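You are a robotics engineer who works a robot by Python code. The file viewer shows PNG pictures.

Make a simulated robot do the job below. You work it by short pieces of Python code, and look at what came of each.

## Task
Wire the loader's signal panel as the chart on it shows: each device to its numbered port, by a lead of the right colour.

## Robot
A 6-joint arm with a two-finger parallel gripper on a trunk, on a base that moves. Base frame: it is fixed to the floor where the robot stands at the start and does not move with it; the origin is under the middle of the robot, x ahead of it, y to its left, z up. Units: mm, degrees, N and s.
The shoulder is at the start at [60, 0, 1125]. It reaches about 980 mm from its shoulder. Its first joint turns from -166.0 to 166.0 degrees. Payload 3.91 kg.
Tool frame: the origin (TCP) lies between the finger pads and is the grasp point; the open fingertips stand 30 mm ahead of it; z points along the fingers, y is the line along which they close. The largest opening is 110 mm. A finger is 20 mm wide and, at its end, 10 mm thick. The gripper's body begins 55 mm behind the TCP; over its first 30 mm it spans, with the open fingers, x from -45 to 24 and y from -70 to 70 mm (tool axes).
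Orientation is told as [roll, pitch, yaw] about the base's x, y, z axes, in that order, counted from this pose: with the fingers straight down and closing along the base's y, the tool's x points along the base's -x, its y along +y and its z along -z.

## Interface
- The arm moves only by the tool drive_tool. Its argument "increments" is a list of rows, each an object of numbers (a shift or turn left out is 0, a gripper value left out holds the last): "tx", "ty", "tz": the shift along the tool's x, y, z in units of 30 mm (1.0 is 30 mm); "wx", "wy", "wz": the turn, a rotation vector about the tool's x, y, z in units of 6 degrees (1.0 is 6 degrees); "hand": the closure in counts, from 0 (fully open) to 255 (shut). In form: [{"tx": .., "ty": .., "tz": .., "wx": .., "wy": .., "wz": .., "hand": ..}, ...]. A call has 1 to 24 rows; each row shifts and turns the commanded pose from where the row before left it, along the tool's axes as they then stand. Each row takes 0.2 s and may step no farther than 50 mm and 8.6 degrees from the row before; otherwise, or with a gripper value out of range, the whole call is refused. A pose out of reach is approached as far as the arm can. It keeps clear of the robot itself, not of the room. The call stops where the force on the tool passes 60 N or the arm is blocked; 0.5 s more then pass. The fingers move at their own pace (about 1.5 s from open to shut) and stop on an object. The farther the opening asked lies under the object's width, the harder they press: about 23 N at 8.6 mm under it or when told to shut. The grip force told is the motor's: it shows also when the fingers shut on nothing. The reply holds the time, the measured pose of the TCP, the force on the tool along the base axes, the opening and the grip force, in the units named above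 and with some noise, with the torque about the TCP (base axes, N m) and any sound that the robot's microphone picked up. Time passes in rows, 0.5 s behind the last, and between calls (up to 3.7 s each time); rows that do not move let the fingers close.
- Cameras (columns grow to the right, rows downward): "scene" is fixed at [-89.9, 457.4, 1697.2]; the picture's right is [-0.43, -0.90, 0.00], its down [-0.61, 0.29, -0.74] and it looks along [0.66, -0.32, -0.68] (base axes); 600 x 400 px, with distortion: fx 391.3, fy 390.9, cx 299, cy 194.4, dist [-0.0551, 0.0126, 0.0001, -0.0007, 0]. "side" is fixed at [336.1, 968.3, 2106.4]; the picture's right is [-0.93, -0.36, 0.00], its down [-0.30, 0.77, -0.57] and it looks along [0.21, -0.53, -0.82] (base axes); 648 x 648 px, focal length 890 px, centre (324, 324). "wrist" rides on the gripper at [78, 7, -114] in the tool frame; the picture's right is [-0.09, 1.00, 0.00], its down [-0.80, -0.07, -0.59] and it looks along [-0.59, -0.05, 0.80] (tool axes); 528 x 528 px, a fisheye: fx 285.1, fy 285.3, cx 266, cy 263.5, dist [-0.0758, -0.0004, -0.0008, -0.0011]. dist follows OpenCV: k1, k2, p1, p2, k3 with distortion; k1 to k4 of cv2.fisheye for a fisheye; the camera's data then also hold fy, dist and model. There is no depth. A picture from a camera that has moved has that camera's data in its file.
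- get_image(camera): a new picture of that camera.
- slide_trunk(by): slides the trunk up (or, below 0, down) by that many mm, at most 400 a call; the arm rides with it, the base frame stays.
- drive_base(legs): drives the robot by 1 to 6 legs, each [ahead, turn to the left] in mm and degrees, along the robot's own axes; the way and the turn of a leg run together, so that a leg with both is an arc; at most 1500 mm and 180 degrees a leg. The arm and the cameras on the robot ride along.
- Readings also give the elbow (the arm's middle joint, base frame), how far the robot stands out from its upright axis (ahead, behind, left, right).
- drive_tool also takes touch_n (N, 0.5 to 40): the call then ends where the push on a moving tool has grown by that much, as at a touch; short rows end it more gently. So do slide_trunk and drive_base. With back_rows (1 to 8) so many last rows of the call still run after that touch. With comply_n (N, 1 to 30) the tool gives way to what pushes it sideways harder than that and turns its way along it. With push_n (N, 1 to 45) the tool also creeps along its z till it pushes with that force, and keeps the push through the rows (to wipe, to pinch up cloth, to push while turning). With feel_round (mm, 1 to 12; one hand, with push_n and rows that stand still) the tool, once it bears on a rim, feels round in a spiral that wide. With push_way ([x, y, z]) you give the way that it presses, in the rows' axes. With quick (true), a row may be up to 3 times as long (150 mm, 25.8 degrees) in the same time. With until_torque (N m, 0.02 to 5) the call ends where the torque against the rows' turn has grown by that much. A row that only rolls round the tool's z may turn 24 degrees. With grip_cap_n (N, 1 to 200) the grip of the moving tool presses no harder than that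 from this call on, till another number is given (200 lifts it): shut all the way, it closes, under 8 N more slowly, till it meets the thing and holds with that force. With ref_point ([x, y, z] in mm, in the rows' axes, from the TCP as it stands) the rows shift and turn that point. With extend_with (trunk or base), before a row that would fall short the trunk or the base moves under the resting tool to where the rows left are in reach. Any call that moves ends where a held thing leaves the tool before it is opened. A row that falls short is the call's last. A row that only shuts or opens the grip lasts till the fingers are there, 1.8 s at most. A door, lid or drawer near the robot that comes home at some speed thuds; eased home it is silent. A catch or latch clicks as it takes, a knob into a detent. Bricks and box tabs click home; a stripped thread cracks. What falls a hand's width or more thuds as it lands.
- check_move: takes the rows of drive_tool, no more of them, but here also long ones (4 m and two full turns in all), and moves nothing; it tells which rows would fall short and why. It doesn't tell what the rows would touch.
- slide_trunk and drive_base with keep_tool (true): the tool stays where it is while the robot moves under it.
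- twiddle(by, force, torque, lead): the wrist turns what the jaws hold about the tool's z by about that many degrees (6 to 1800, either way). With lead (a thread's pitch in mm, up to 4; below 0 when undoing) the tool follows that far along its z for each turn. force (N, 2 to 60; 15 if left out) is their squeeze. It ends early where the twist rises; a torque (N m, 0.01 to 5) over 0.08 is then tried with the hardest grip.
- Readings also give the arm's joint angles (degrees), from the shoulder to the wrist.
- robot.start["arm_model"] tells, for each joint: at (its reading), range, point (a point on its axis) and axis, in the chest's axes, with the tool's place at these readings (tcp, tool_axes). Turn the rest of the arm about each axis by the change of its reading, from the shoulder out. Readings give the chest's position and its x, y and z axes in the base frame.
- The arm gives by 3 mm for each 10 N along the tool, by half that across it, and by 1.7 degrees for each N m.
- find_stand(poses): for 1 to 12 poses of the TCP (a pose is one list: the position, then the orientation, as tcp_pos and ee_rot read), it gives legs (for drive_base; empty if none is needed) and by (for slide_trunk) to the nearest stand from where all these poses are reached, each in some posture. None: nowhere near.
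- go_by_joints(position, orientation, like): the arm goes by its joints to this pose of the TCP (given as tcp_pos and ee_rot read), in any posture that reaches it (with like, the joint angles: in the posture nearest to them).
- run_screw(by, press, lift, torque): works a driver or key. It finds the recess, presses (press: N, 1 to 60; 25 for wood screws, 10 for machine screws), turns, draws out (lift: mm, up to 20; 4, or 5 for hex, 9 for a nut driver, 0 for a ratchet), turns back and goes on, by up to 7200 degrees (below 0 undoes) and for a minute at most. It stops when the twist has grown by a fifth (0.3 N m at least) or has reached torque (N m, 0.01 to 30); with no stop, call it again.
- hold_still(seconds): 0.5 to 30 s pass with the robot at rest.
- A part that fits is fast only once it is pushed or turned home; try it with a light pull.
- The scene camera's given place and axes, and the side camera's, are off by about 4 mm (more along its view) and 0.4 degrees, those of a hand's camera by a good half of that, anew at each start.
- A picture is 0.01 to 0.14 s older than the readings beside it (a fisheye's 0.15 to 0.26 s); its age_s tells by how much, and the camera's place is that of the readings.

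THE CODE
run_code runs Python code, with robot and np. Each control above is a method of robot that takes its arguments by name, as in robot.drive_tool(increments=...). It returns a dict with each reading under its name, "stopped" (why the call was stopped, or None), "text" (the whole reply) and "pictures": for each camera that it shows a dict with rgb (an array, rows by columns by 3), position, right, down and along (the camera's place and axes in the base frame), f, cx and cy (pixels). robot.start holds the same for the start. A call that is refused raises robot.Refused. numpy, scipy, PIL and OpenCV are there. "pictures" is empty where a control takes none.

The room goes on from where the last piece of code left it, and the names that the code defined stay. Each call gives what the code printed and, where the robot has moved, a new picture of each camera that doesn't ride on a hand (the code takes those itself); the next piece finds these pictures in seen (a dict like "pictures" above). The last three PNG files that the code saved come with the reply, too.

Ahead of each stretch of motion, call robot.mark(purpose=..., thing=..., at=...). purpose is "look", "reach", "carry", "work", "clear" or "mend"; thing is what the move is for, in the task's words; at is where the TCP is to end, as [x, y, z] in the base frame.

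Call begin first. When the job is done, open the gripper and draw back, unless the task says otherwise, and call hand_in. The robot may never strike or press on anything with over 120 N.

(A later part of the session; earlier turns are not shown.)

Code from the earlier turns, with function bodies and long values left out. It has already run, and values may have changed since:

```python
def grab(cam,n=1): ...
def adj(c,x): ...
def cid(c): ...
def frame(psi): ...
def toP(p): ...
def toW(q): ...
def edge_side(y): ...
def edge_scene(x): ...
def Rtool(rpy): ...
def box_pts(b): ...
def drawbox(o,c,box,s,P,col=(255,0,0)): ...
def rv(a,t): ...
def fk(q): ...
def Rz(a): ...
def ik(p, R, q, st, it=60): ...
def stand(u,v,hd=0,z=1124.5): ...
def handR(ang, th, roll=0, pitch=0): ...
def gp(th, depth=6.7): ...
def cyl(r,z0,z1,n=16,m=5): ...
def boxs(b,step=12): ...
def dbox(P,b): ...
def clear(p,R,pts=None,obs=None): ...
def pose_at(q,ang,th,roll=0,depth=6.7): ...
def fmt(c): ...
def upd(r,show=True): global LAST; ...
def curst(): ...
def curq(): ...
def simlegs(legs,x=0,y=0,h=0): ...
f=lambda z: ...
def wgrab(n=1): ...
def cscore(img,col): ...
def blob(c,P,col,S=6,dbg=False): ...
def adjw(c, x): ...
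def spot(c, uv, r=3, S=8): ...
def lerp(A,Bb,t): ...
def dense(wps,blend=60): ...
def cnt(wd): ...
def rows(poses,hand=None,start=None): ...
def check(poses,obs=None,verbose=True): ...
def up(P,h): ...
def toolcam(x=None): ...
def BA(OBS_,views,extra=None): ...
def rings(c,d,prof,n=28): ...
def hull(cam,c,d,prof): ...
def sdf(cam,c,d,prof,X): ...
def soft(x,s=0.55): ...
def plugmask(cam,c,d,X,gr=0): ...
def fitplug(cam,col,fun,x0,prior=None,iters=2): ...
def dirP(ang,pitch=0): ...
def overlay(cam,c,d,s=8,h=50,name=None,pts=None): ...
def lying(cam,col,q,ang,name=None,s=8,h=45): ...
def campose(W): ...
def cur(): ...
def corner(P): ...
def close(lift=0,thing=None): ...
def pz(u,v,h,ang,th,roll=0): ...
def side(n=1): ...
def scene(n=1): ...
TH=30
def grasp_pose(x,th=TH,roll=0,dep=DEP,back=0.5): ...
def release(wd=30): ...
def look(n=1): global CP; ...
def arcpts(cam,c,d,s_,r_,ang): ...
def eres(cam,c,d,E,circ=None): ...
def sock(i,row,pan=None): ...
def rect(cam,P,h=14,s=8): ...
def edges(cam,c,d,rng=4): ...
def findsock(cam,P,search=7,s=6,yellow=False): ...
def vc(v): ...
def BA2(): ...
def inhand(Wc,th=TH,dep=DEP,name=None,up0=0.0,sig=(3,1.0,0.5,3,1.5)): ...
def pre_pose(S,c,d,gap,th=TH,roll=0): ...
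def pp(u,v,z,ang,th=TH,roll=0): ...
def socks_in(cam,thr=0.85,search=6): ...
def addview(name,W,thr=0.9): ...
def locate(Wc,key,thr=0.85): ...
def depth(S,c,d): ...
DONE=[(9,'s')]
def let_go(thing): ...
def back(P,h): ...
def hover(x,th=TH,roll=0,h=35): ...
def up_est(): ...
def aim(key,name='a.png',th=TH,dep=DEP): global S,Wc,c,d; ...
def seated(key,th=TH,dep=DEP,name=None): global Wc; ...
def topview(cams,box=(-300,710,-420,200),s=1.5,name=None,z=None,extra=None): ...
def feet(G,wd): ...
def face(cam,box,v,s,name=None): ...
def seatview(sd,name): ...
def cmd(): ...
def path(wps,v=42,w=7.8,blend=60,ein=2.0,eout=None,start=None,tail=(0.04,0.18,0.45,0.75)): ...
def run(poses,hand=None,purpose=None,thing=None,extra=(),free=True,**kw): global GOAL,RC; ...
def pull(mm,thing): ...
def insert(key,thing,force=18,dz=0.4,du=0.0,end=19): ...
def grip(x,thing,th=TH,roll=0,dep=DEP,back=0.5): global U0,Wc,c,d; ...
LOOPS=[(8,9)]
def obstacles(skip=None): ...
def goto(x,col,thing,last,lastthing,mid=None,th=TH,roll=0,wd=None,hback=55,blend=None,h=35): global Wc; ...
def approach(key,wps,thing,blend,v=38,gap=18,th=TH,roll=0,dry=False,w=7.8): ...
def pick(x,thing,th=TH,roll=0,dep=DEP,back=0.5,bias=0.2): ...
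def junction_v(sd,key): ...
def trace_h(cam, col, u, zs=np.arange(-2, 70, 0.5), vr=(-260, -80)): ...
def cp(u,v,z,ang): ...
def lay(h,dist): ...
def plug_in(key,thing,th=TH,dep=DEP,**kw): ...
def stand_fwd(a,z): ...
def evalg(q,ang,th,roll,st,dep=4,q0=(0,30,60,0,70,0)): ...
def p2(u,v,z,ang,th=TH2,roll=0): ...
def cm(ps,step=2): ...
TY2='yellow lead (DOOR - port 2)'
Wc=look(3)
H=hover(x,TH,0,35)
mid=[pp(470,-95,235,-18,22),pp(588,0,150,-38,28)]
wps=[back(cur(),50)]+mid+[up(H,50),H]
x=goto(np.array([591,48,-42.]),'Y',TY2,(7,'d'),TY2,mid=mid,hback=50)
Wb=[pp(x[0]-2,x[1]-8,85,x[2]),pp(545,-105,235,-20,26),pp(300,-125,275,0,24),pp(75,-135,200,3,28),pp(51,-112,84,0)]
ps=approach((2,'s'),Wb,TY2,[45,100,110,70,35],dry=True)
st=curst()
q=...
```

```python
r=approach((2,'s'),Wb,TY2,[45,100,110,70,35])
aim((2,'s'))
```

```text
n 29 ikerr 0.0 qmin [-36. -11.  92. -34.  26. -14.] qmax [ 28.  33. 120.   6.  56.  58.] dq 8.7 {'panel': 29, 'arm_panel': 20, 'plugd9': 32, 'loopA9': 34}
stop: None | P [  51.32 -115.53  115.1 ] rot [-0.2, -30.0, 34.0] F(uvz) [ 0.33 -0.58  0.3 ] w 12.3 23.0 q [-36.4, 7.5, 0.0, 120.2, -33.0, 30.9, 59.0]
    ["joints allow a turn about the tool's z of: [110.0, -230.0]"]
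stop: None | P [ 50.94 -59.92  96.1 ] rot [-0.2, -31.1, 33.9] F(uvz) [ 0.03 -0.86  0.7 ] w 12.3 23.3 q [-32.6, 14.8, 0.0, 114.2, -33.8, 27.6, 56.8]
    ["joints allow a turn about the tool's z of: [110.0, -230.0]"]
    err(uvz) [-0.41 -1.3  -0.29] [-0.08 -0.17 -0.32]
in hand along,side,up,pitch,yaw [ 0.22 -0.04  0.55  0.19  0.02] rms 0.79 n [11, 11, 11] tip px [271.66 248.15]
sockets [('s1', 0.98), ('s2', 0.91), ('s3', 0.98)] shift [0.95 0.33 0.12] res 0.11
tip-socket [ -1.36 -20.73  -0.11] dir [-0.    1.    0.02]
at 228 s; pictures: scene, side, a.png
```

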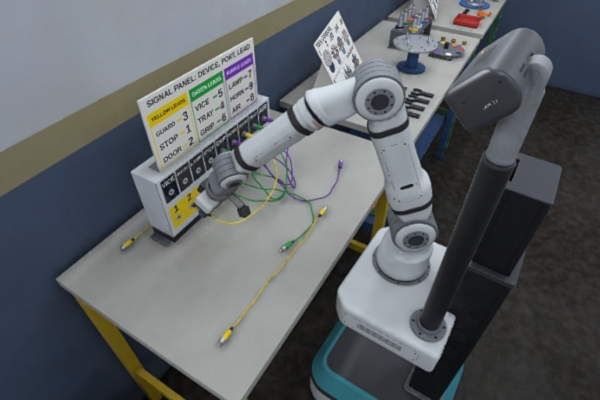

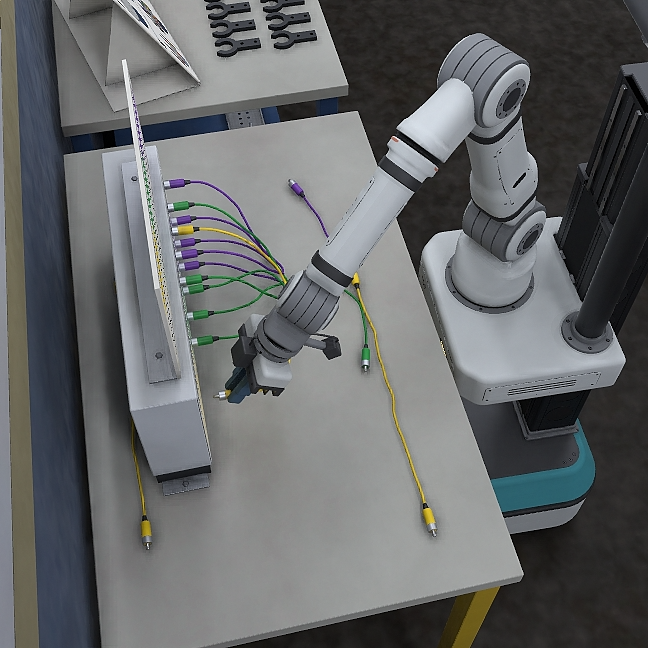

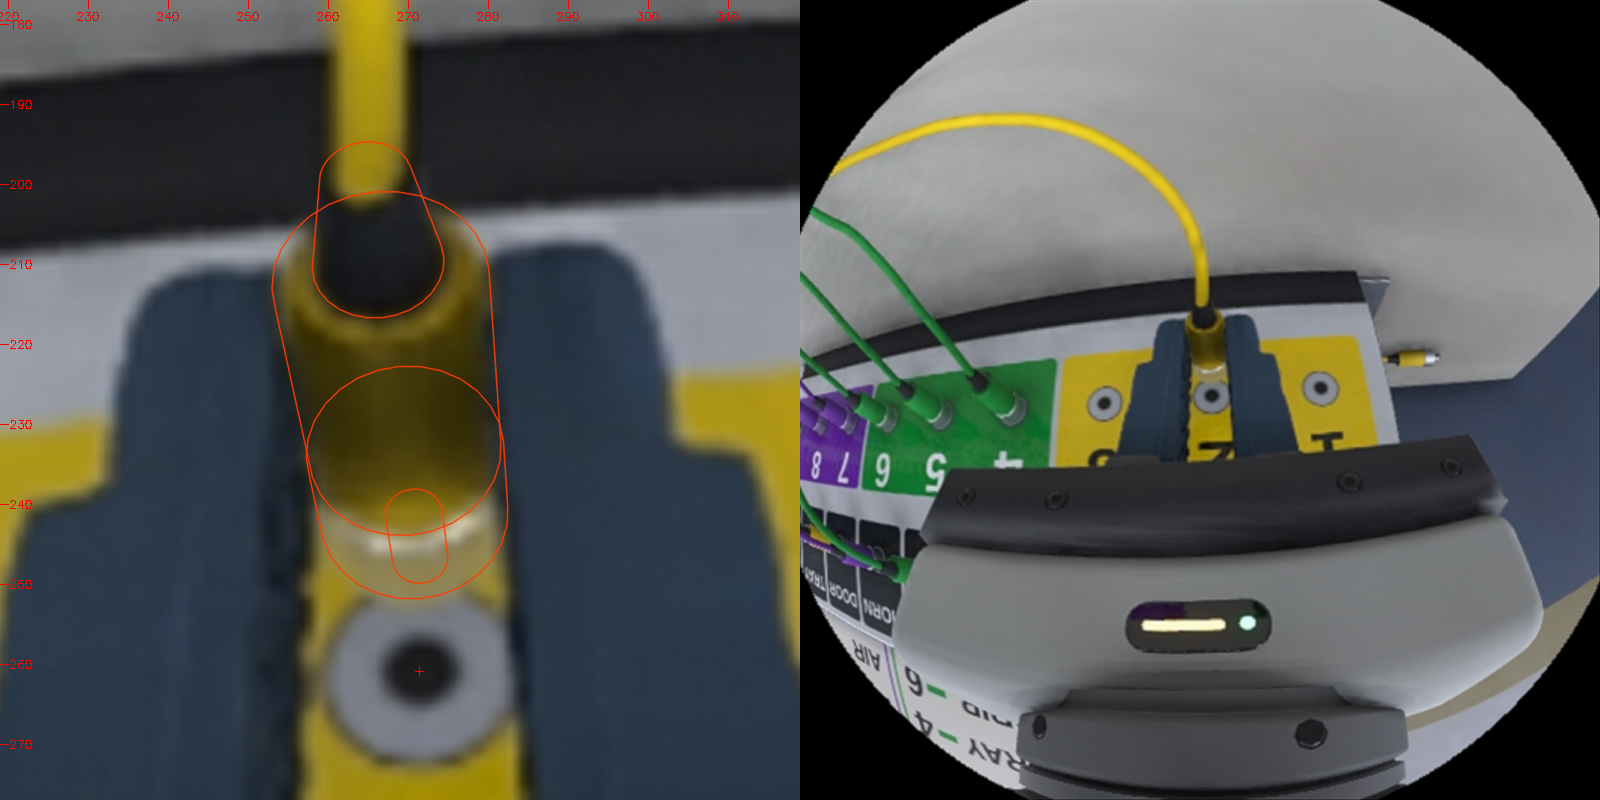

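```python
ok=plug_in((2,'s'),TY2,dz=0.4)
sd=side(3); print(ok,[(k,junction_v(sd,k)) for k in DONE])
if ok: LOOPS.append((2,7))
topview(sd,(-300,710,-420,210),1.5,'a.png',z=2)
```

```text
stop: stopped in row 15: the force on the tool changed by as much as was asked; the commanded pose now lies on the row's line, as far along as the tool got | P [ 51.65 -30.14  97.6 ] rot [0.0, -30.6, 33.9] F(uvz) [-2.38 -3.94  0.  ] w 12.3 22.9 q [-30.5, 17.8, 0.0, 109.2, -29.5, 28.5, 50.7]
    ["joints allow a turn about the tool's z of: [120.0, -220.0]", 'heard: snap', "stopped in row 15: the force on the tool changed by as much as was asked; the commanded pose now lies on the row's line, as far along as the tool got"]
    err(uvz) [ -0.29 -10.06   1.33] [-0.56  0.05 -0.12]
in hand along,side,up,pitch,yaw [-0.8  -0.04  0.36 -1.55  0.01] rms 0.95 n [11, 11, 11] tip px [271.46 245.85]
sockets [('s1', 0.98), ('s3', 0.98)] shift [ 0.27 -0.48 -0.18] res 0.46
TARGET SOCKET NOT SEEN
seat [-0.02  7.65  0.21]
stop: None | P [ 51.93 -30.44  97.3 ] rot [0.0, -31.2, 34.2] F(uvz) [-3.14  2.33  0.3 ] w 12.3 23.0 q [-30.6, 17.5, 0.0, 109.9, -31.0, 27.6, 52.0]
    ["joints allow a turn about the tool's z of: [120.0, -220.0]"]
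    err(uvz) [ 0.43  4.11 -0.01] [0.04 0.05 0.18]
in hand along,side,up,pitch,yaw [-0.93 -0.08  0.37 -1.62  0.01] rms 0.93 n [11, 11, 11] tip px [271.37 245.72]
sockets [('s1', 0.98), ('s3', 0.98)] shift [0.57 0.1  0.12] res 0.05
TARGET SOCKET NOT SEEN
seat [0.01 7.73 0.28]
True [((9, 's'), -7.9), ((8, 's'), -7.6), ((9, 'd'), -7.7), ((7, 's'), -7.7), ((5, 's'), -8.4), ((4, 's'), -8.1), ((6, 's'), -8.1), ((5, 'd'), -8.4), ((8, 'd'), -7.9), ((6, 'd'), -8.0), ((7, 'd'), -8.5), ((2, 's'), -8.3)]
at 232 s; pictures: scene, side, b.png, a.png
```

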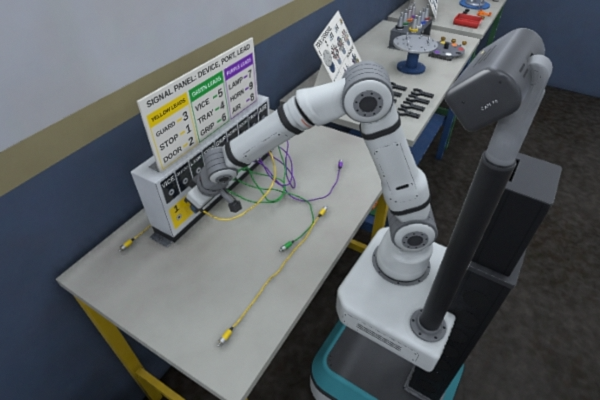

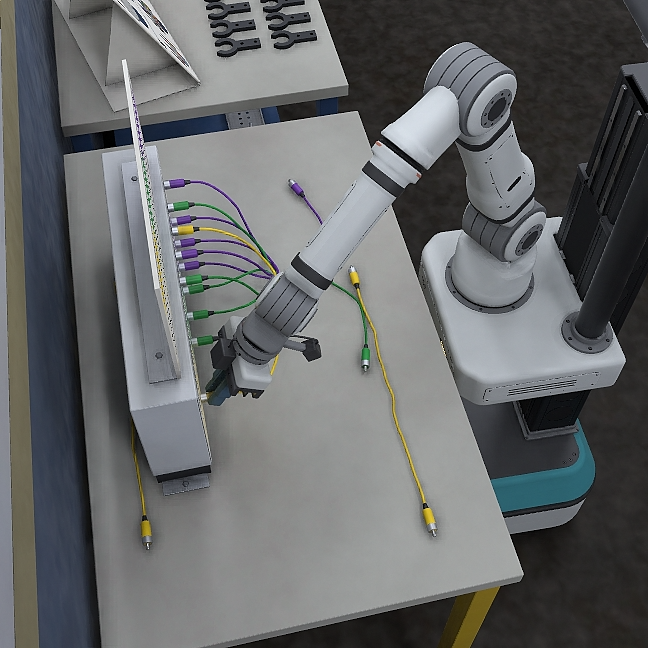

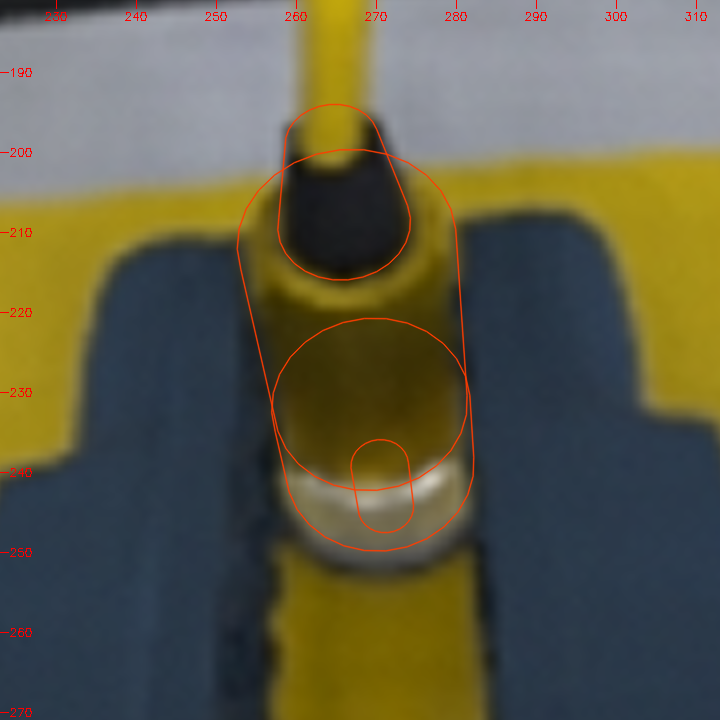

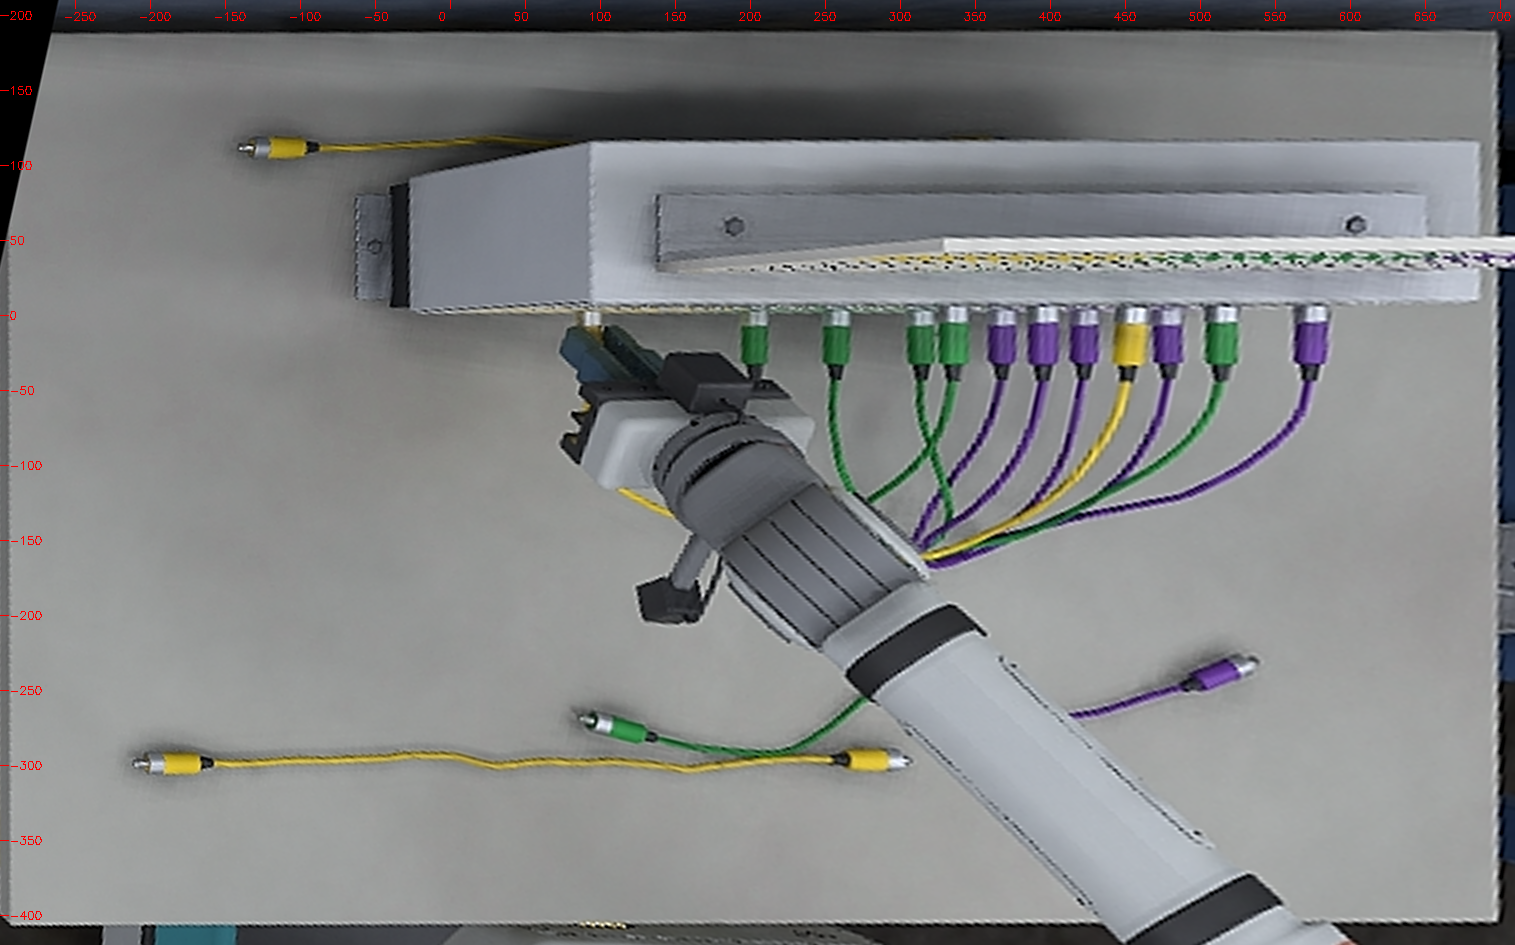

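```python
x3=lying(sd,'Y',[-111,112],90)+np.array([1,0.7,0])
try: print(lying(Wc,'Y',[-111,112],90))
except Exception as e: print(e)
ob=obstacles(); st=curst()
for ang in (-90,-82,-72):
  for th in (10,17,25,32):
    for ro in (0,6,12):
        qq,e,cl=evalg([x3[0],x3[1],5],ang,th,ro,st,dep=4,q0=(-30,50,50,0,70,0))
        print(ang,th,ro,qq.round(),round(e,1),fmt(cl))
```

```text
plug [-111.81  111.5    89.86] rms 0.094 grow -0.03
plug [-110.7   113.91   93.19] rms 0.089 grow -0.33
[-110.7   113.91   93.19]
-90 10 0 [-35.  79.   2.  -8. 104. 121.] 32.9 {'arm_panel': -16, 'arm_chart': 20, 'wall': 27}
-90 10 6 [-36.  69.  22. -11.  89. 124.] 12.6 {'arm_panel': -7, 'arm_chart': 31, 'wall': 35}
-90 10 12 [-37.  66.  29. -15.  81. 128.] 0.0 {'arm_panel': 7}
-90 17 0 [-36.  80.   2. -14. 107. 121.] 45.4 {'arm_panel': -1, 'arm_chart': 36, 'wall': 27}
-90 17 6 [-37.  70.  22. -17.  93. 126.] 25.8 {'arm_panel': 10, 'wall': 35}
-90 17 12 [-38.  82.   2. -21. 100. 124.] 4.6 {'arm_panel': 21}
-90 25 0 [-38.  81.   2. -20. 111. 121.] 60.5 {'arm_panel': 18, 'wall': 27}
-90 25 6 [-39.  76.  11. -23. 100. 125.] 38.5 {'arm_panel': 30, 'wall': 34}
-90 25 12 [-40.  68.  28. -26.  91. 132.] 21.9 {'arm_panel': 39}
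-90 32 0 [-39.  82.   2. -25. 114. 121.] 74.2 {'arm_panel': 33, 'wall': 27}
-90 32 6 [-40.  72.  22. -27. 101. 129.] 56.6 {'wall': 34}
-90 32 12 [-41.  71.  24. -30.  97. 132.] 39.0 {}
-82 10 0 [-35.  65.  31.  -9.  86. 115.] 22.2 {'arm_panel': -15, 'arm_chart': 22, 'wall': 26}
-82 10 6 [-36.  80.   2. -12.  98. 114.] 3.9 {'panel': 38, 'arm_panel': -7, 'arm_chart': 30, 'wall': 36}
-82 10 12 [-37.  63.  36. -15.  76. 120.] 0.0 {'panel': 37, 'arm_panel': 6, 'arm_chart': 39}
-82 17 0 [-37.  80.   2. -15. 105. 114.] 37.8 {'arm_panel': 3, 'arm_chart': 40, 'wall': 27}
-82 17 6 [-38.  70.  22. -17.  91. 118.] 16.6 {'arm_panel': 12, 'wall': 37}
-82 17 12 [-38.  68.  26. -21.  84. 122.] 0.0 {'arm_panel': 21}
-82 25 0 [-39.  80.   2. -22. 108. 114.] 49.6 {'arm_panel': 23, 'wall': 29}
-82 25 6 [-39.  71.  22. -24.  94. 120.] 29.3 {'arm_panel': 32, 'wall': 38}
-82 25 12 [-40.  81.   2. -28. 100. 118.] 9.2 {}
-82 32 0 [-40.  81.   2. -27. 111. 114.] 60.4 {'arm_panel': 40, 'wall': 30}
-82 32 6 [-41.  72.  22. -29.  98. 122.] 41.2 {'wall': 39}
-82 32 12 [-42.  69.  28. -32.  91. 127.] 20.8 {}
-72 10 0 [-35.  66.  30.  -9.  86. 106.] 18.3 {'panel': 39, 'arm_panel': -13, 'arm_chart': 24, 'wall': 28}
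-72 10 6 [-36.  69.  23. -11.  85. 107.] 0.0 {'panel': 34, 'arm_panel': -6, 'arm_chart': 29, 'wall': 37}
-72 10 12 [-36.  60.  42. -14.  70. 111.] 0.0 {'panel': 31, 'arm_panel': 4, 'arm_chart': 34}
-72 17 0 [-37.  80.   2. -16. 103. 104.] 27.6 {'arm_panel': 7, 'wall': 30}
-72 17 6 [-38.  78.   5. -18.  96. 106.] 2.4 {'arm_panel': 12, 'wall': 39}
-72 17 12 [-38.  62.  37. -21.  75. 114.] 0.0 {'panel': 40, 'arm_panel': 20}
-72 25 0 [-39.  80.   2. -23. 105. 104.] 34.8 {'arm_panel': 28, 'wall': 33}
-72 25 6 [-40.  71.  22. -25.  90. 111.] 13.1 {'arm_panel': 34}
-72 25 12 [-40.  67.  30. -28.  82. 116.] 0.0 {}
-72 32 0 [-41.  72.  22. -29.  97. 110.] 40.8 {'wall': 36}
-72 32 6 [-41.  72.  22. -31.  93. 113.] 21.0 {}
-72 32 12 [-42.  74.  18. -34.  91. 115.] 0.0 {}
at 232 s; pictures: none, as the robot has not moved
```

```python
x3=np.array([-110.8,112.8,90.5])
res=[]
for ang in (-82,-78,-74,-70):
  for th in (16,18,20):
    for ro in (8,10,12,14):
        p,R=pose_at([x3[0]+2,x3[1],5],ang,th,ro,3.5)
        qq,e,pts=ik(p,R,[-38,60,42,-20,72,115],st); cl=clear(p,R,pts,{k:ob[k] for k in('panel','chart','wall')})
        if e<0.1 and qq[2]>27: print(ang,th,ro,qq.round(),fmt(cl))
```

```text
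-82 16 12 [-38.  66.  29. -20.  82. 122.] {'arm_panel': 17}
-82 16 14 [-38.  64.  35. -21.  78. 124.] {'arm_panel': 20}
-82 18 14 [-39.  65.  32. -23.  80. 124.] {'arm_panel': 25}
-82 20 14 [-39.  67.  29. -24.  83. 124.] {'arm_panel': 29}
-78 16 12 [-38.  64.  33. -20.  79. 119.] {'panel': 39, 'arm_panel': 17}
-78 16 14 [-38.  62.  38. -21.  75. 120.] {'panel': 39, 'arm_panel': 20}
-78 18 12 [-38.  66.  31. -22.  81. 119.] {'arm_panel': 21}
-78 18 14 [-39.  63.  36. -23.  77. 121.] {'arm_panel': 24}
-78 20 12 [-39.  67.  28. -23.  83. 119.] {'arm_panel': 26}
-78 20 14 [-39.  64.  34. -24.  79. 121.] {'arm_panel': 29}
-74 16 10 [-38.  65.  31. -19.  80. 113.] {'panel': 38, 'arm_panel': 13}
-74 16 12 [-38.  62.  37. -20.  76. 115.] {'panel': 37, 'arm_panel': 16}
-74 16 14 [-38.  60.  41. -21.  72. 117.] {'panel': 36, 'arm_panel': 19}
-74 18 10 [-38.  66.  29. -20.  82. 114.] {'arm_panel': 18}
-74 18 12 [-38.  63.  35. -22.  77. 116.] {'panel': 40, 'arm_panel': 21}
-74 18 14 [-38.  61.  40. -23.  73. 118.] {'panel': 39, 'arm_panel': 24}
-74 20 12 [-39.  65.  33. -23.  79. 116.] {'arm_panel': 26}
-74 20 14 [-39.  62.  38. -24.  75. 119.] {'arm_panel': 28}
-70 16 8 [-37.  66.  29. -18.  82. 108.] {'panel': 37, 'arm_panel': 10}
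-70 16 10 [-37.  63.  35. -19.  77. 110.] {'panel': 36, 'arm_panel': 13}
-70 16 12 [-38.  61.  40. -19.  73. 112.] {'panel': 34, 'arm_panel': 15}
-70 16 14 [-38.  59.  44. -21.  69. 114.] {'panel': 33, 'arm_panel': 17}
-70 18 8 [-38.  67.  27. -20.  83. 109.] {'panel': 39, 'arm_panel': 15}
-70 18 10 [-38.  64.  34. -20.  78. 111.] {'panel': 38, 'arm_panel': 18}
-70 18 12 [-38.  62.  39. -21.  74. 113.] {'panel': 37, 'arm_panel': 20}
-70 18 14 [-38.  60.  43. -23.  70. 115.] {'panel': 36, 'arm_panel': 22}
-70 20 10 [-38.  65.  32. -22.  80. 111.] {'arm_panel': 23}
-70 20 12 [-39.  62.  38. -23.  76. 113.] {'panel': 40, 'arm_panel': 25}
-70 20 14 [-39.  60.  42. -24.  72. 116.] {'panel': 39, 'arm_panel': 27}
at 232 s; pictures: none, as the robot has not moved
```

```python
x=lying(sd,'Y',[-181,-297],90)+np.array([1,0.7,0]); print(x)
H=hover(x)
mid=[pp(-20,-170,185,30),pp(-150,-280,150,78)]
wps=[back(cur(),55)]+mid+[up(H,50),H]
ps=path(wps,blend=[35,80,80,60],tail=(0.01,0.08,0.25,0.5,0.8)); em,wo=check(ps,obstacles((2,'s'))); cm(ps)
q=curq()
for P in ps[::3]+[grasp_pose(x)]:
    q,e,pts=ik(*P,q,st); print(toP(P[0]).round(),q.round(),round(e,1),fmt(clear(*P,pts,obstacles((2,'s')))))
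```

```text
plug [-181.66 -297.73   90.56] rms 0.094 grow -0.01
[-180.66 -297.03   90.56]
n 19 ikerr 0.0 qmin [-55.  -2. 110. -30.  27. -72.] qmax [-31.  16. 119.  42.  35.  51.] dq 11.2 {'panel': 17}
every row is in reach
[ 52. -39. 111.] [-31.  16. 110. -30.  30.  51.] 0.0 {'panel': 17}
[  20. -116.  175.] [-37.   4. 114. -18.  34.  32.] 0.0 {}
[ -33. -188.  199.] [-43.  -2. 117.  -4.  35.   7.] 0.0 {}
[ -89. -240.  189.] [-49.  -1. 117.  10.  35. -19.] 0.0 {}
[-146. -284.  158.] [-54.   5. 116.  25.  35. -46.] 0.0 {}
[-170. -297.   78.] [-55.  14. 119.  39.  29. -69.] 0.0 {}
[-170. -297.   65.] [-55.  15. 119.  42.  27. -72.] 0.0 {}
[-170. -297.   30.] [-55.  18. 121.  50.  24. -81.] 0.0 {}
at 232 s; pictures: scene, side
```

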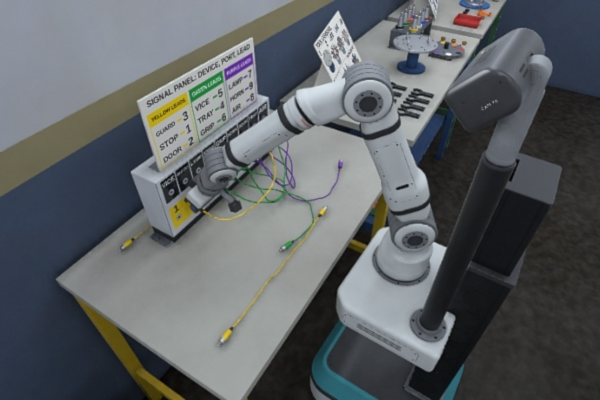

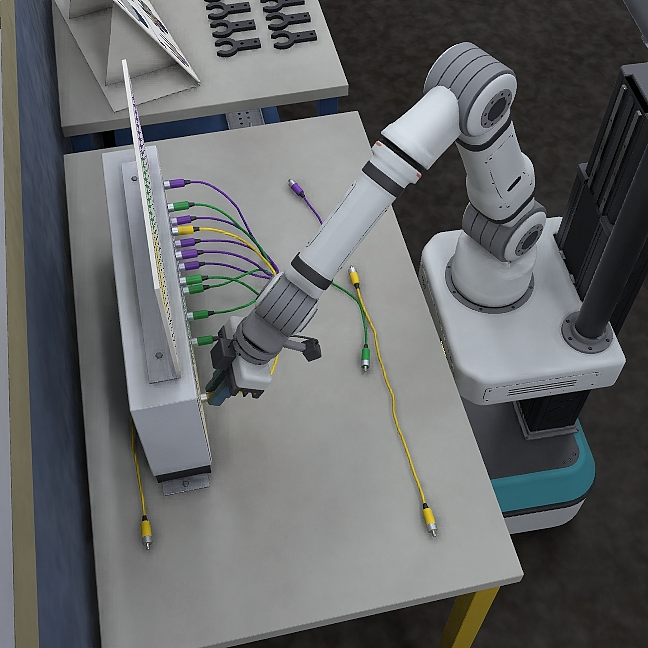

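```python
TY1='yellow lead (STOP - port 1)'
x=goto(x,'Y',TY1,(2,'s'),TY2,mid=[pp(-25,-170,165,32),pp(-150,-280,130,78)])
```

```text
stop: None | P [ 51.82 -30.25  97.2 ] rot [0.0, -31.2, 34.2] F(uvz) [-0.5  -0.75  0.7 ] w 28.4 0.1 q [-30.6, 17.6, 0.0, 109.8, -30.9, 27.7, 51.9]
    ['mean force: [-0.52, -0.02, -0.65]', "joints allow a turn about the tool's z of: [120.0, -220.0]"]
n 18 ikerr 0.0 qmin [-55.  -0. 110. -30.  27. -72.] qmax [-31.  16. 119.  42.  33.  51.] dq 10.7 {'panel': 18}
stop: None | P [-169.68 -298.6    64.4 ] rot [-0.1, -30.0, 124.3] F(uvz) [-0.11  0.55 -0.2 ] w 28.4 0.1 q [-55.7, 14.8, 0.0, 119.7, 41.8, 27.2, -72.2]
    ["joints allow a turn about the tool's z of: [240.0, -100.0]"]
    err(uvz) [ 0.56 -1.67 -0.38] [0.09 0.   0.08]
plug [-180.72 -295.53   89.96] rms 0.102 grow -0.44
at 237 s; pictures: scene, side, a.png
```

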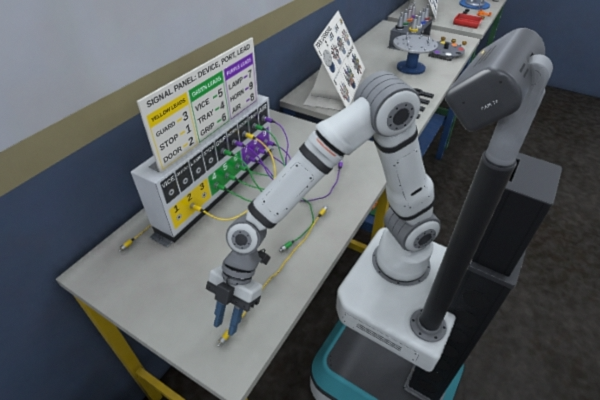

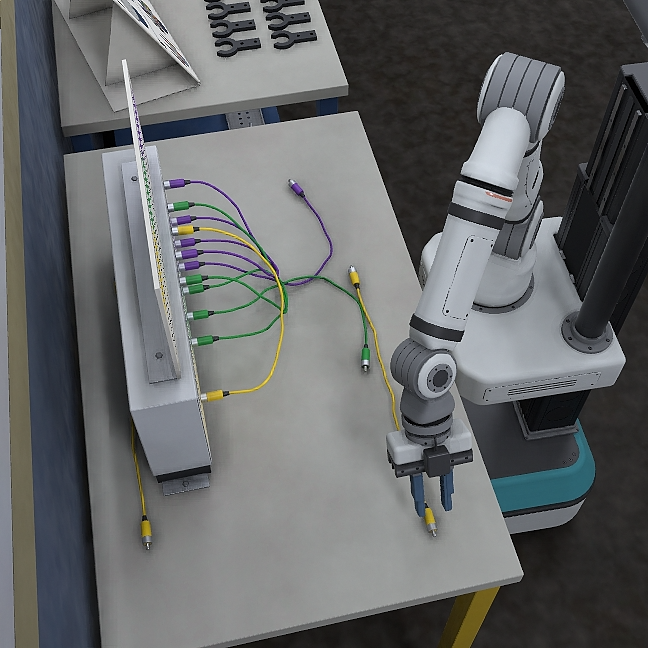

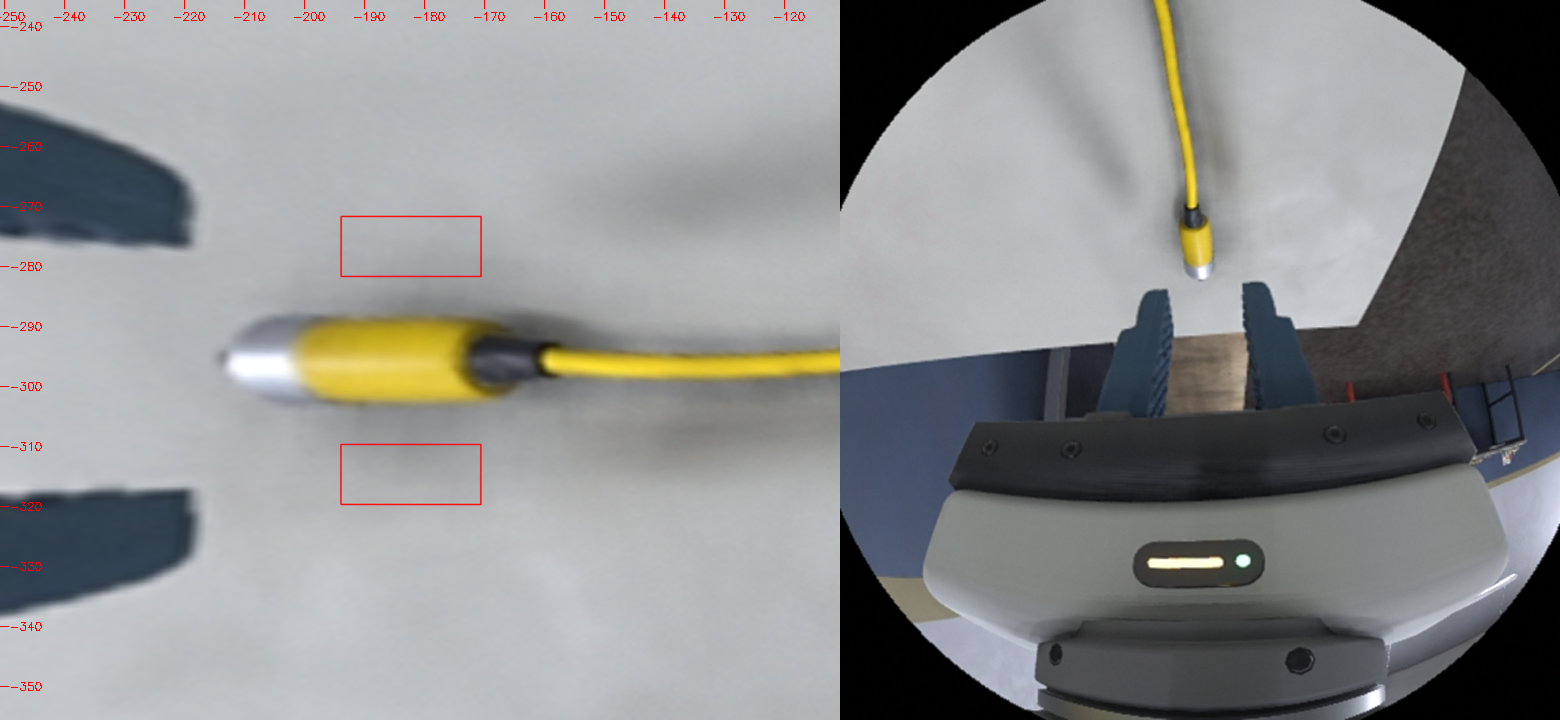

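```python
grip(x,TY1)
Wb=[pp(x[0]+14,x[1]+3,70,x[2]),pp(-100,-222,160,52),pp(-12,-135,125,8),pp(-1,-100,80,0)]
ps=approach((1,'s'),Wb,TY1,[35,80,45,25],dry=True); assert cm(ps)
r=approach((1,'s'),Wb,TY1,[35,80,45,25])
aim((1,'s'))
```

```text
stop: None | P [-169.49 -297.4    30.3 ] rot [0.0, -30.0, 123.8] F(uvz) [-0.25 -0.19  0.  ] w 12.9 23.1 q [-55.6, 18.3, 0.0, 121.4, 49.6, 23.3, -80.4]
    ["joints allow a turn about the tool's z of: [250.0, -90.0]"]
    err(uvz) [ 0.81 -1.87  0.35] [0.   0.   0.23]
err [ 1.02 -1.76  0.59] corner -0.6089662556605617
in hand along,side,up,pitch,yaw [ 0.54 -0.03  0.16  0.08 -0.24] rms 0.43 n [11, 11, 11] tip px [271.44 247.76]
n 19 ikerr 0.0 qmin [-55.   1. 108. -34.  25. -77.] qmax [-37.  19. 121.  46.  35.  63.] dq 12.5 {'panel': 37, 'plugs2': 16, 'loopB7': 25}
every row is in reach
n 19 ikerr 0.0 qmin [-55.   1. 108. -34.  25. -77.] qmax [-37.  19. 121.  46.  35.  63.] dq 12.5 {'panel': 37, 'plugs2': 16, 'loopB7': 25}
stop: None | P [ -2.06 -57.47  96.  ] rot [0.3, -30.3, 33.9] F(uvz) [0.47 0.89 0.2 ] w 12.9 23.1 q [-37.5, 18.5, 0.0, 108.3, -32.5, 31.7, 59.3]
    ["joints allow a turn about the tool's z of: [110.0, -230.0]"]
    err(uvz) [-1.09 -0.06 -1.07] [0.38 0.26 0.02]
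in hand along,side,up,pitch,yaw [-0.29  0.03 -0.07 -0.91  0.2 ] rms 0.66 n [11, 11, 11] tip px [271.77 246.08]
sockets [('s1', 0.91), ('s3', 0.97)] shift [0.67 0.46 0.19] res 0.1
tip-socket [ -1.42 -18.86  -1.16] dir [-0.01  1.   -0.01]
at 243 s; pictures: scene, side, a.png
```

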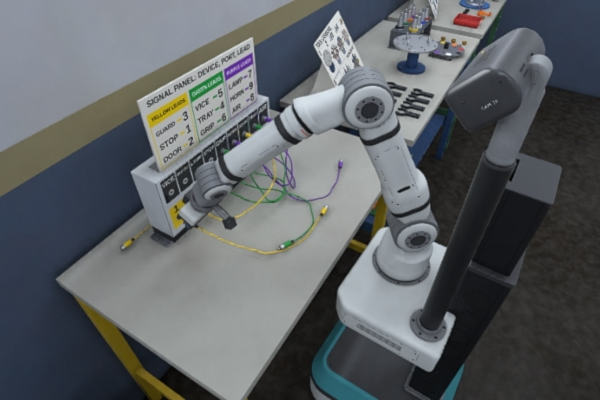

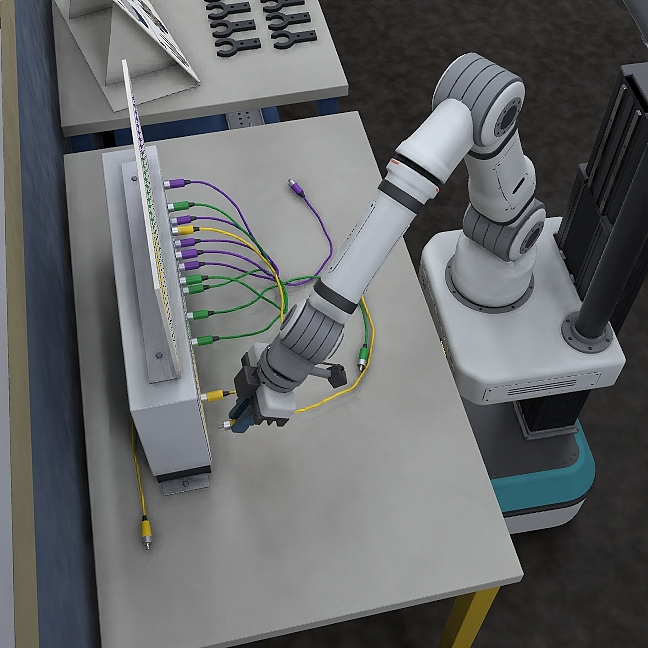

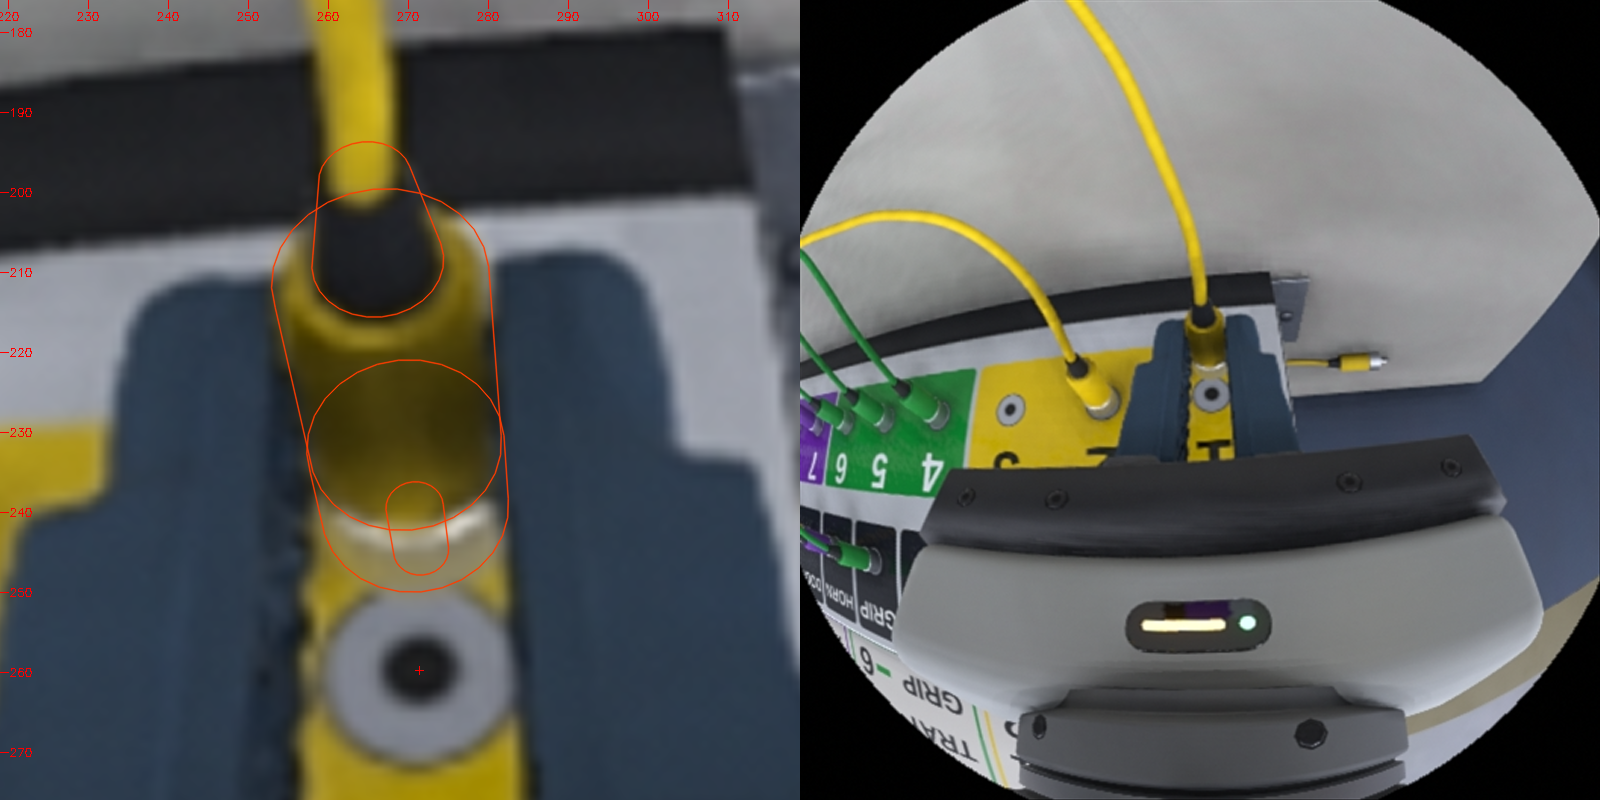

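```python
ok=plug_in((1,'s'),TY1,dz=0.1)
sd=side(3); print(ok,[(k,junction_v(sd,k)) for k in DONE[-3:]])
topview(sd,(-300,710,-420,210),1.5,'a.png',z=2)
```

```text
stop: stopped in row 15: the force on the tool changed by as much as was asked; the commanded pose now lies on the row's line, as far along as the tool got | P [  0.43 -28.98  98.2 ] rot [0.1, -29.4, 33.9] F(uvz) [-0.99 -4.38 -0.4 ] w 12.7 22.8 q [-35.5, 21.4, 0.0, 103.2, -28.8, 33.4, 53.9]
    ["joints allow a turn about the tool's z of: [110.0, -220.0]", 'heard: snap', "stopped in row 15: the force on the tool changed by as much as was asked; the commanded pose now lies on the row's line, as far along as the tool got"]
    err(uvz) [ 0.41 -9.75  0.28] [-0.63  0.01 -0.09]
in hand along,side,up,pitch,yaw [-0.4   0.12 -0.05  0.05 -0.12] rms 0.74 n [11, 11, 11] tip px [271.67 246.77]
sockets [('s3', 0.97), ('d4', 0.9)] shift [0.99 0.9  0.41] res 0.3
TARGET SOCKET NOT SEEN
seat [0.13 8.85 0.34]
stop: None | P [ -0.76 -30.59  96.6 ] rot [-0.1, -30.2, 33.9] F(uvz) [-0.28  5.35  2.  ] w 12.7 23.4 q [-35.8, 21.1, 0.0, 104.0, -30.9, 32.6, 55.9]
    ["joints allow a turn about the tool's z of: [110.0, -220.0]"]
    err(uvz) [-1.04  1.59 -1.79] [ 0.17 -0.16 -0.19]
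in hand along,side,up,pitch,yaw [-0.5   0.12 -0.03  0.23 -0.12] rms 0.65 n [11, 11, 11] tip px [271.67 246.86]
sockets [('s3', 0.97), ('d4', 0.88)] shift [ 1.09 -0.12 -0.34] res 0.43
TARGET SOCKET NOT SEEN
seat [-0.27  8.29  0.68]
True [((7, 'd'), -8.5), ((2, 's'), -8.3), ((1, 's'), -8.6)]
at 247 s; pictures: scene, side, b.png, a.png
```

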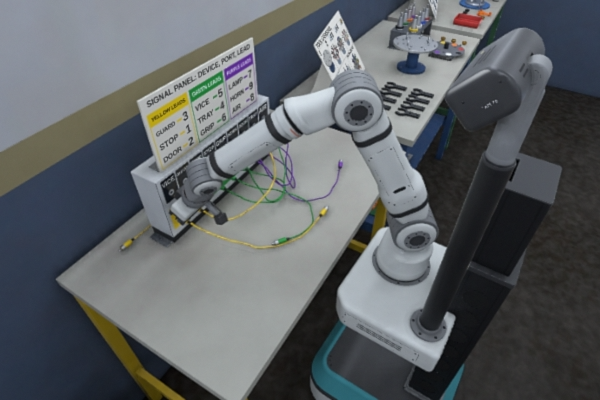

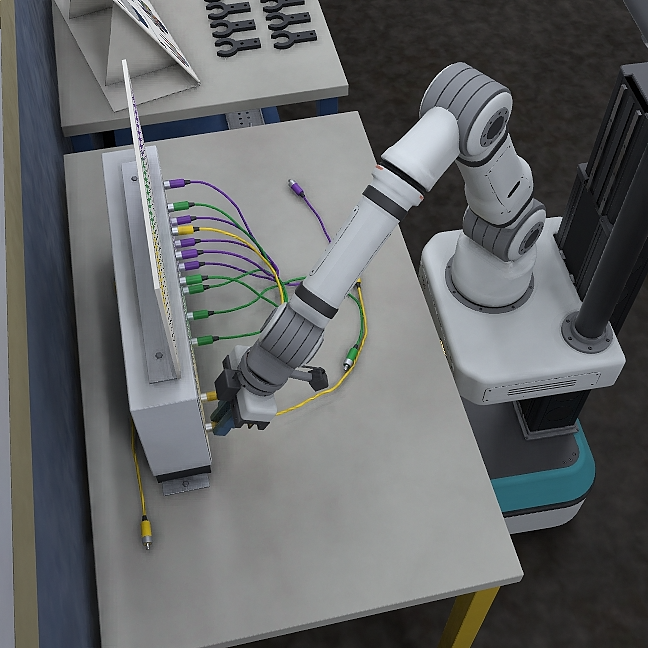

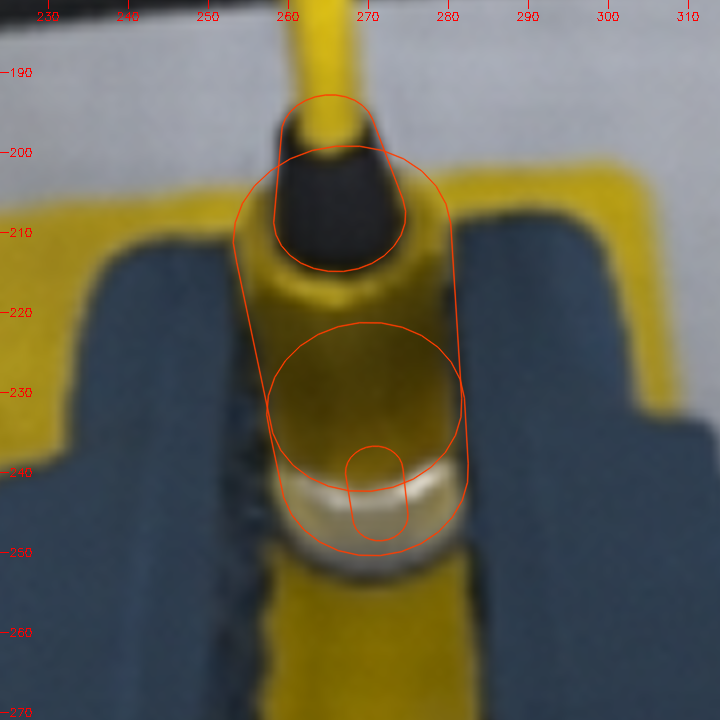

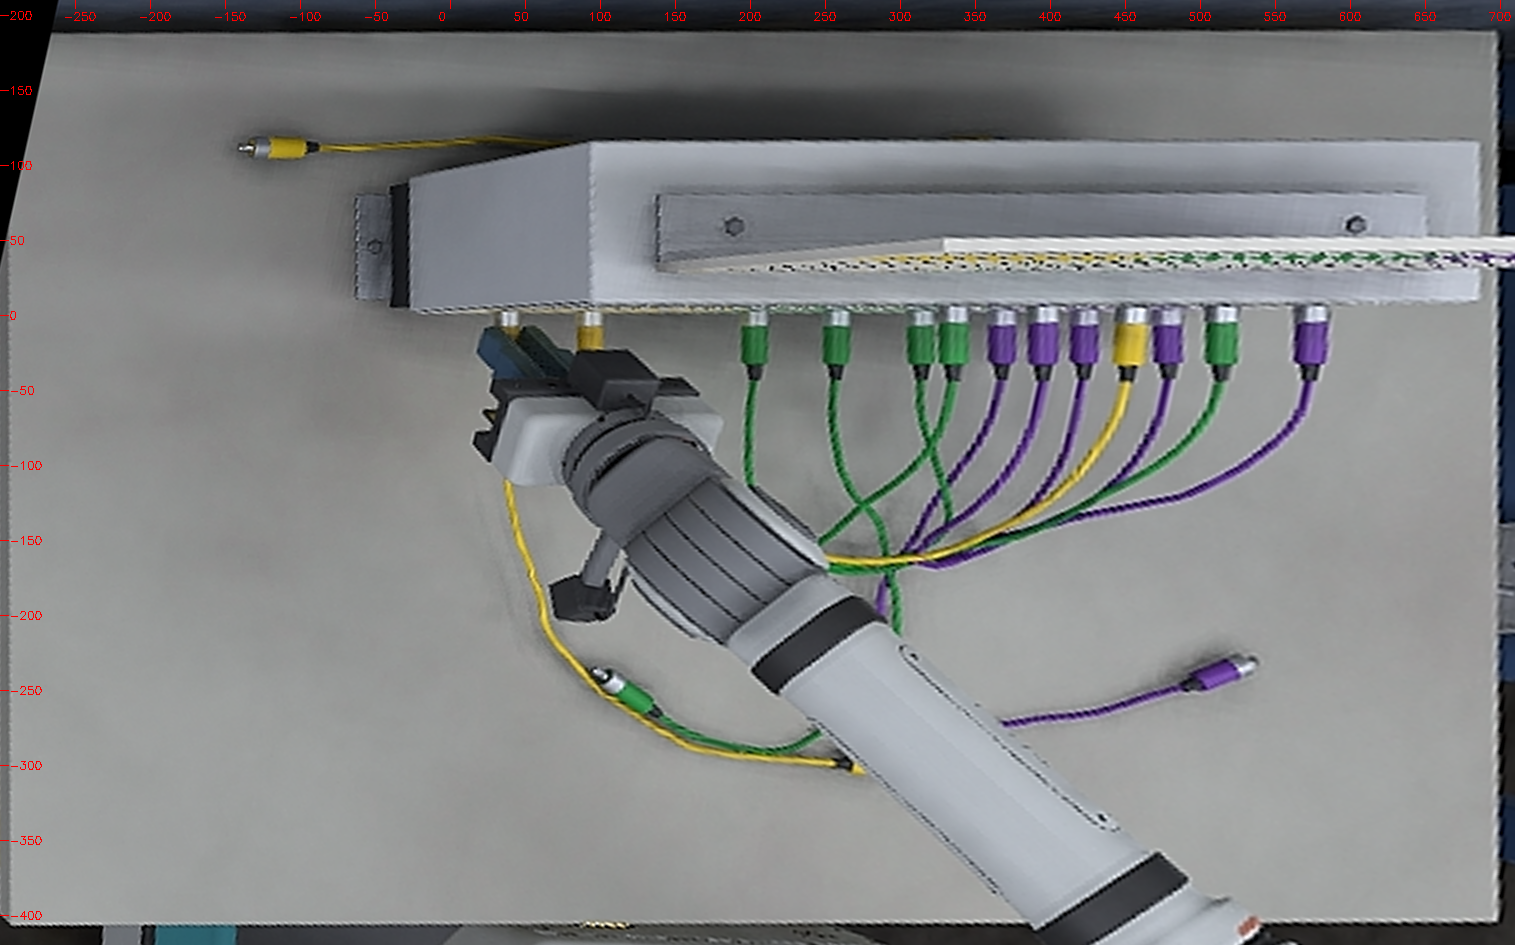

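```python
A3,T3,R3,D3=-78,17,12,3.4
def g3(x,h=0): return up(pose_at([x[0]+1,x[1],5],A3,T3,R3,D3),h)
H=g3(x3,35)
mid=[pp(-95,-70,135,-25,24,3),pp(-140,60,115,-66,19,10)]
wps=[back(cur(),55)]+mid+[up(H,30),H]
ps=path(wps,blend=[35,70,50,25],tail=(0.01,0.08,0.25,0.5,0.8)); em,wo=check(ps,obstacles((1,'s'))); cm(ps+[g3(x3),g3(x3)])
q=curq()
for P in ps[::2]+[g3(x3)]:
    q,e,pts=ik(*P,q,st); print(toP(P[0]).round(),q.round(),round(e,1),fmt(clear(*P,pts,obstacles((1,'s')))))
```

```text
n 16 ikerr 0.0 qmin [-46.  17.  19. -29.  34.  55.] qmax [-36.  67. 104. -20.  91. 117.] dq 13.4 {'panel': 18, 'arm_panel': 28, 'plugs2': 19}
every row is in reach
[ -0. -39. 112.] [-36.  19. 104. -29.  34.  55.] 0.0 {'panel': 18, 'plugs2': 19}
[-38. -66. 151.] [-42.  19.  98. -28.  47.  66.] 0.0 {}
[-86. -63. 156.] [-46.  25.  86. -26.  58.  81.] 0.0 {}
[-115.  -29.  153.] [-46.  34.  72. -24.  67.  93.] 0.0 {}
[-133.   20.  145.] [-44.  45.  53. -22.  77. 103.] 0.0 {}
[-131.   76.  121.] [-41.  60.  28. -21.  88. 111.] 0.0 {}
[-113.  106.   82.] [-38.  67.  21. -20.  89. 115.] 0.0 {'arm_panel': 32}
[-113.  106.   68.] [-38.  66.  25. -20.  86. 117.] 0.0 {'arm_panel': 28}
[-113.  106.   33.] [-38.  65.  32. -21.  80. 119.] 0.0 {'arm_panel': 20}
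at 247 s; pictures: scene, side
```

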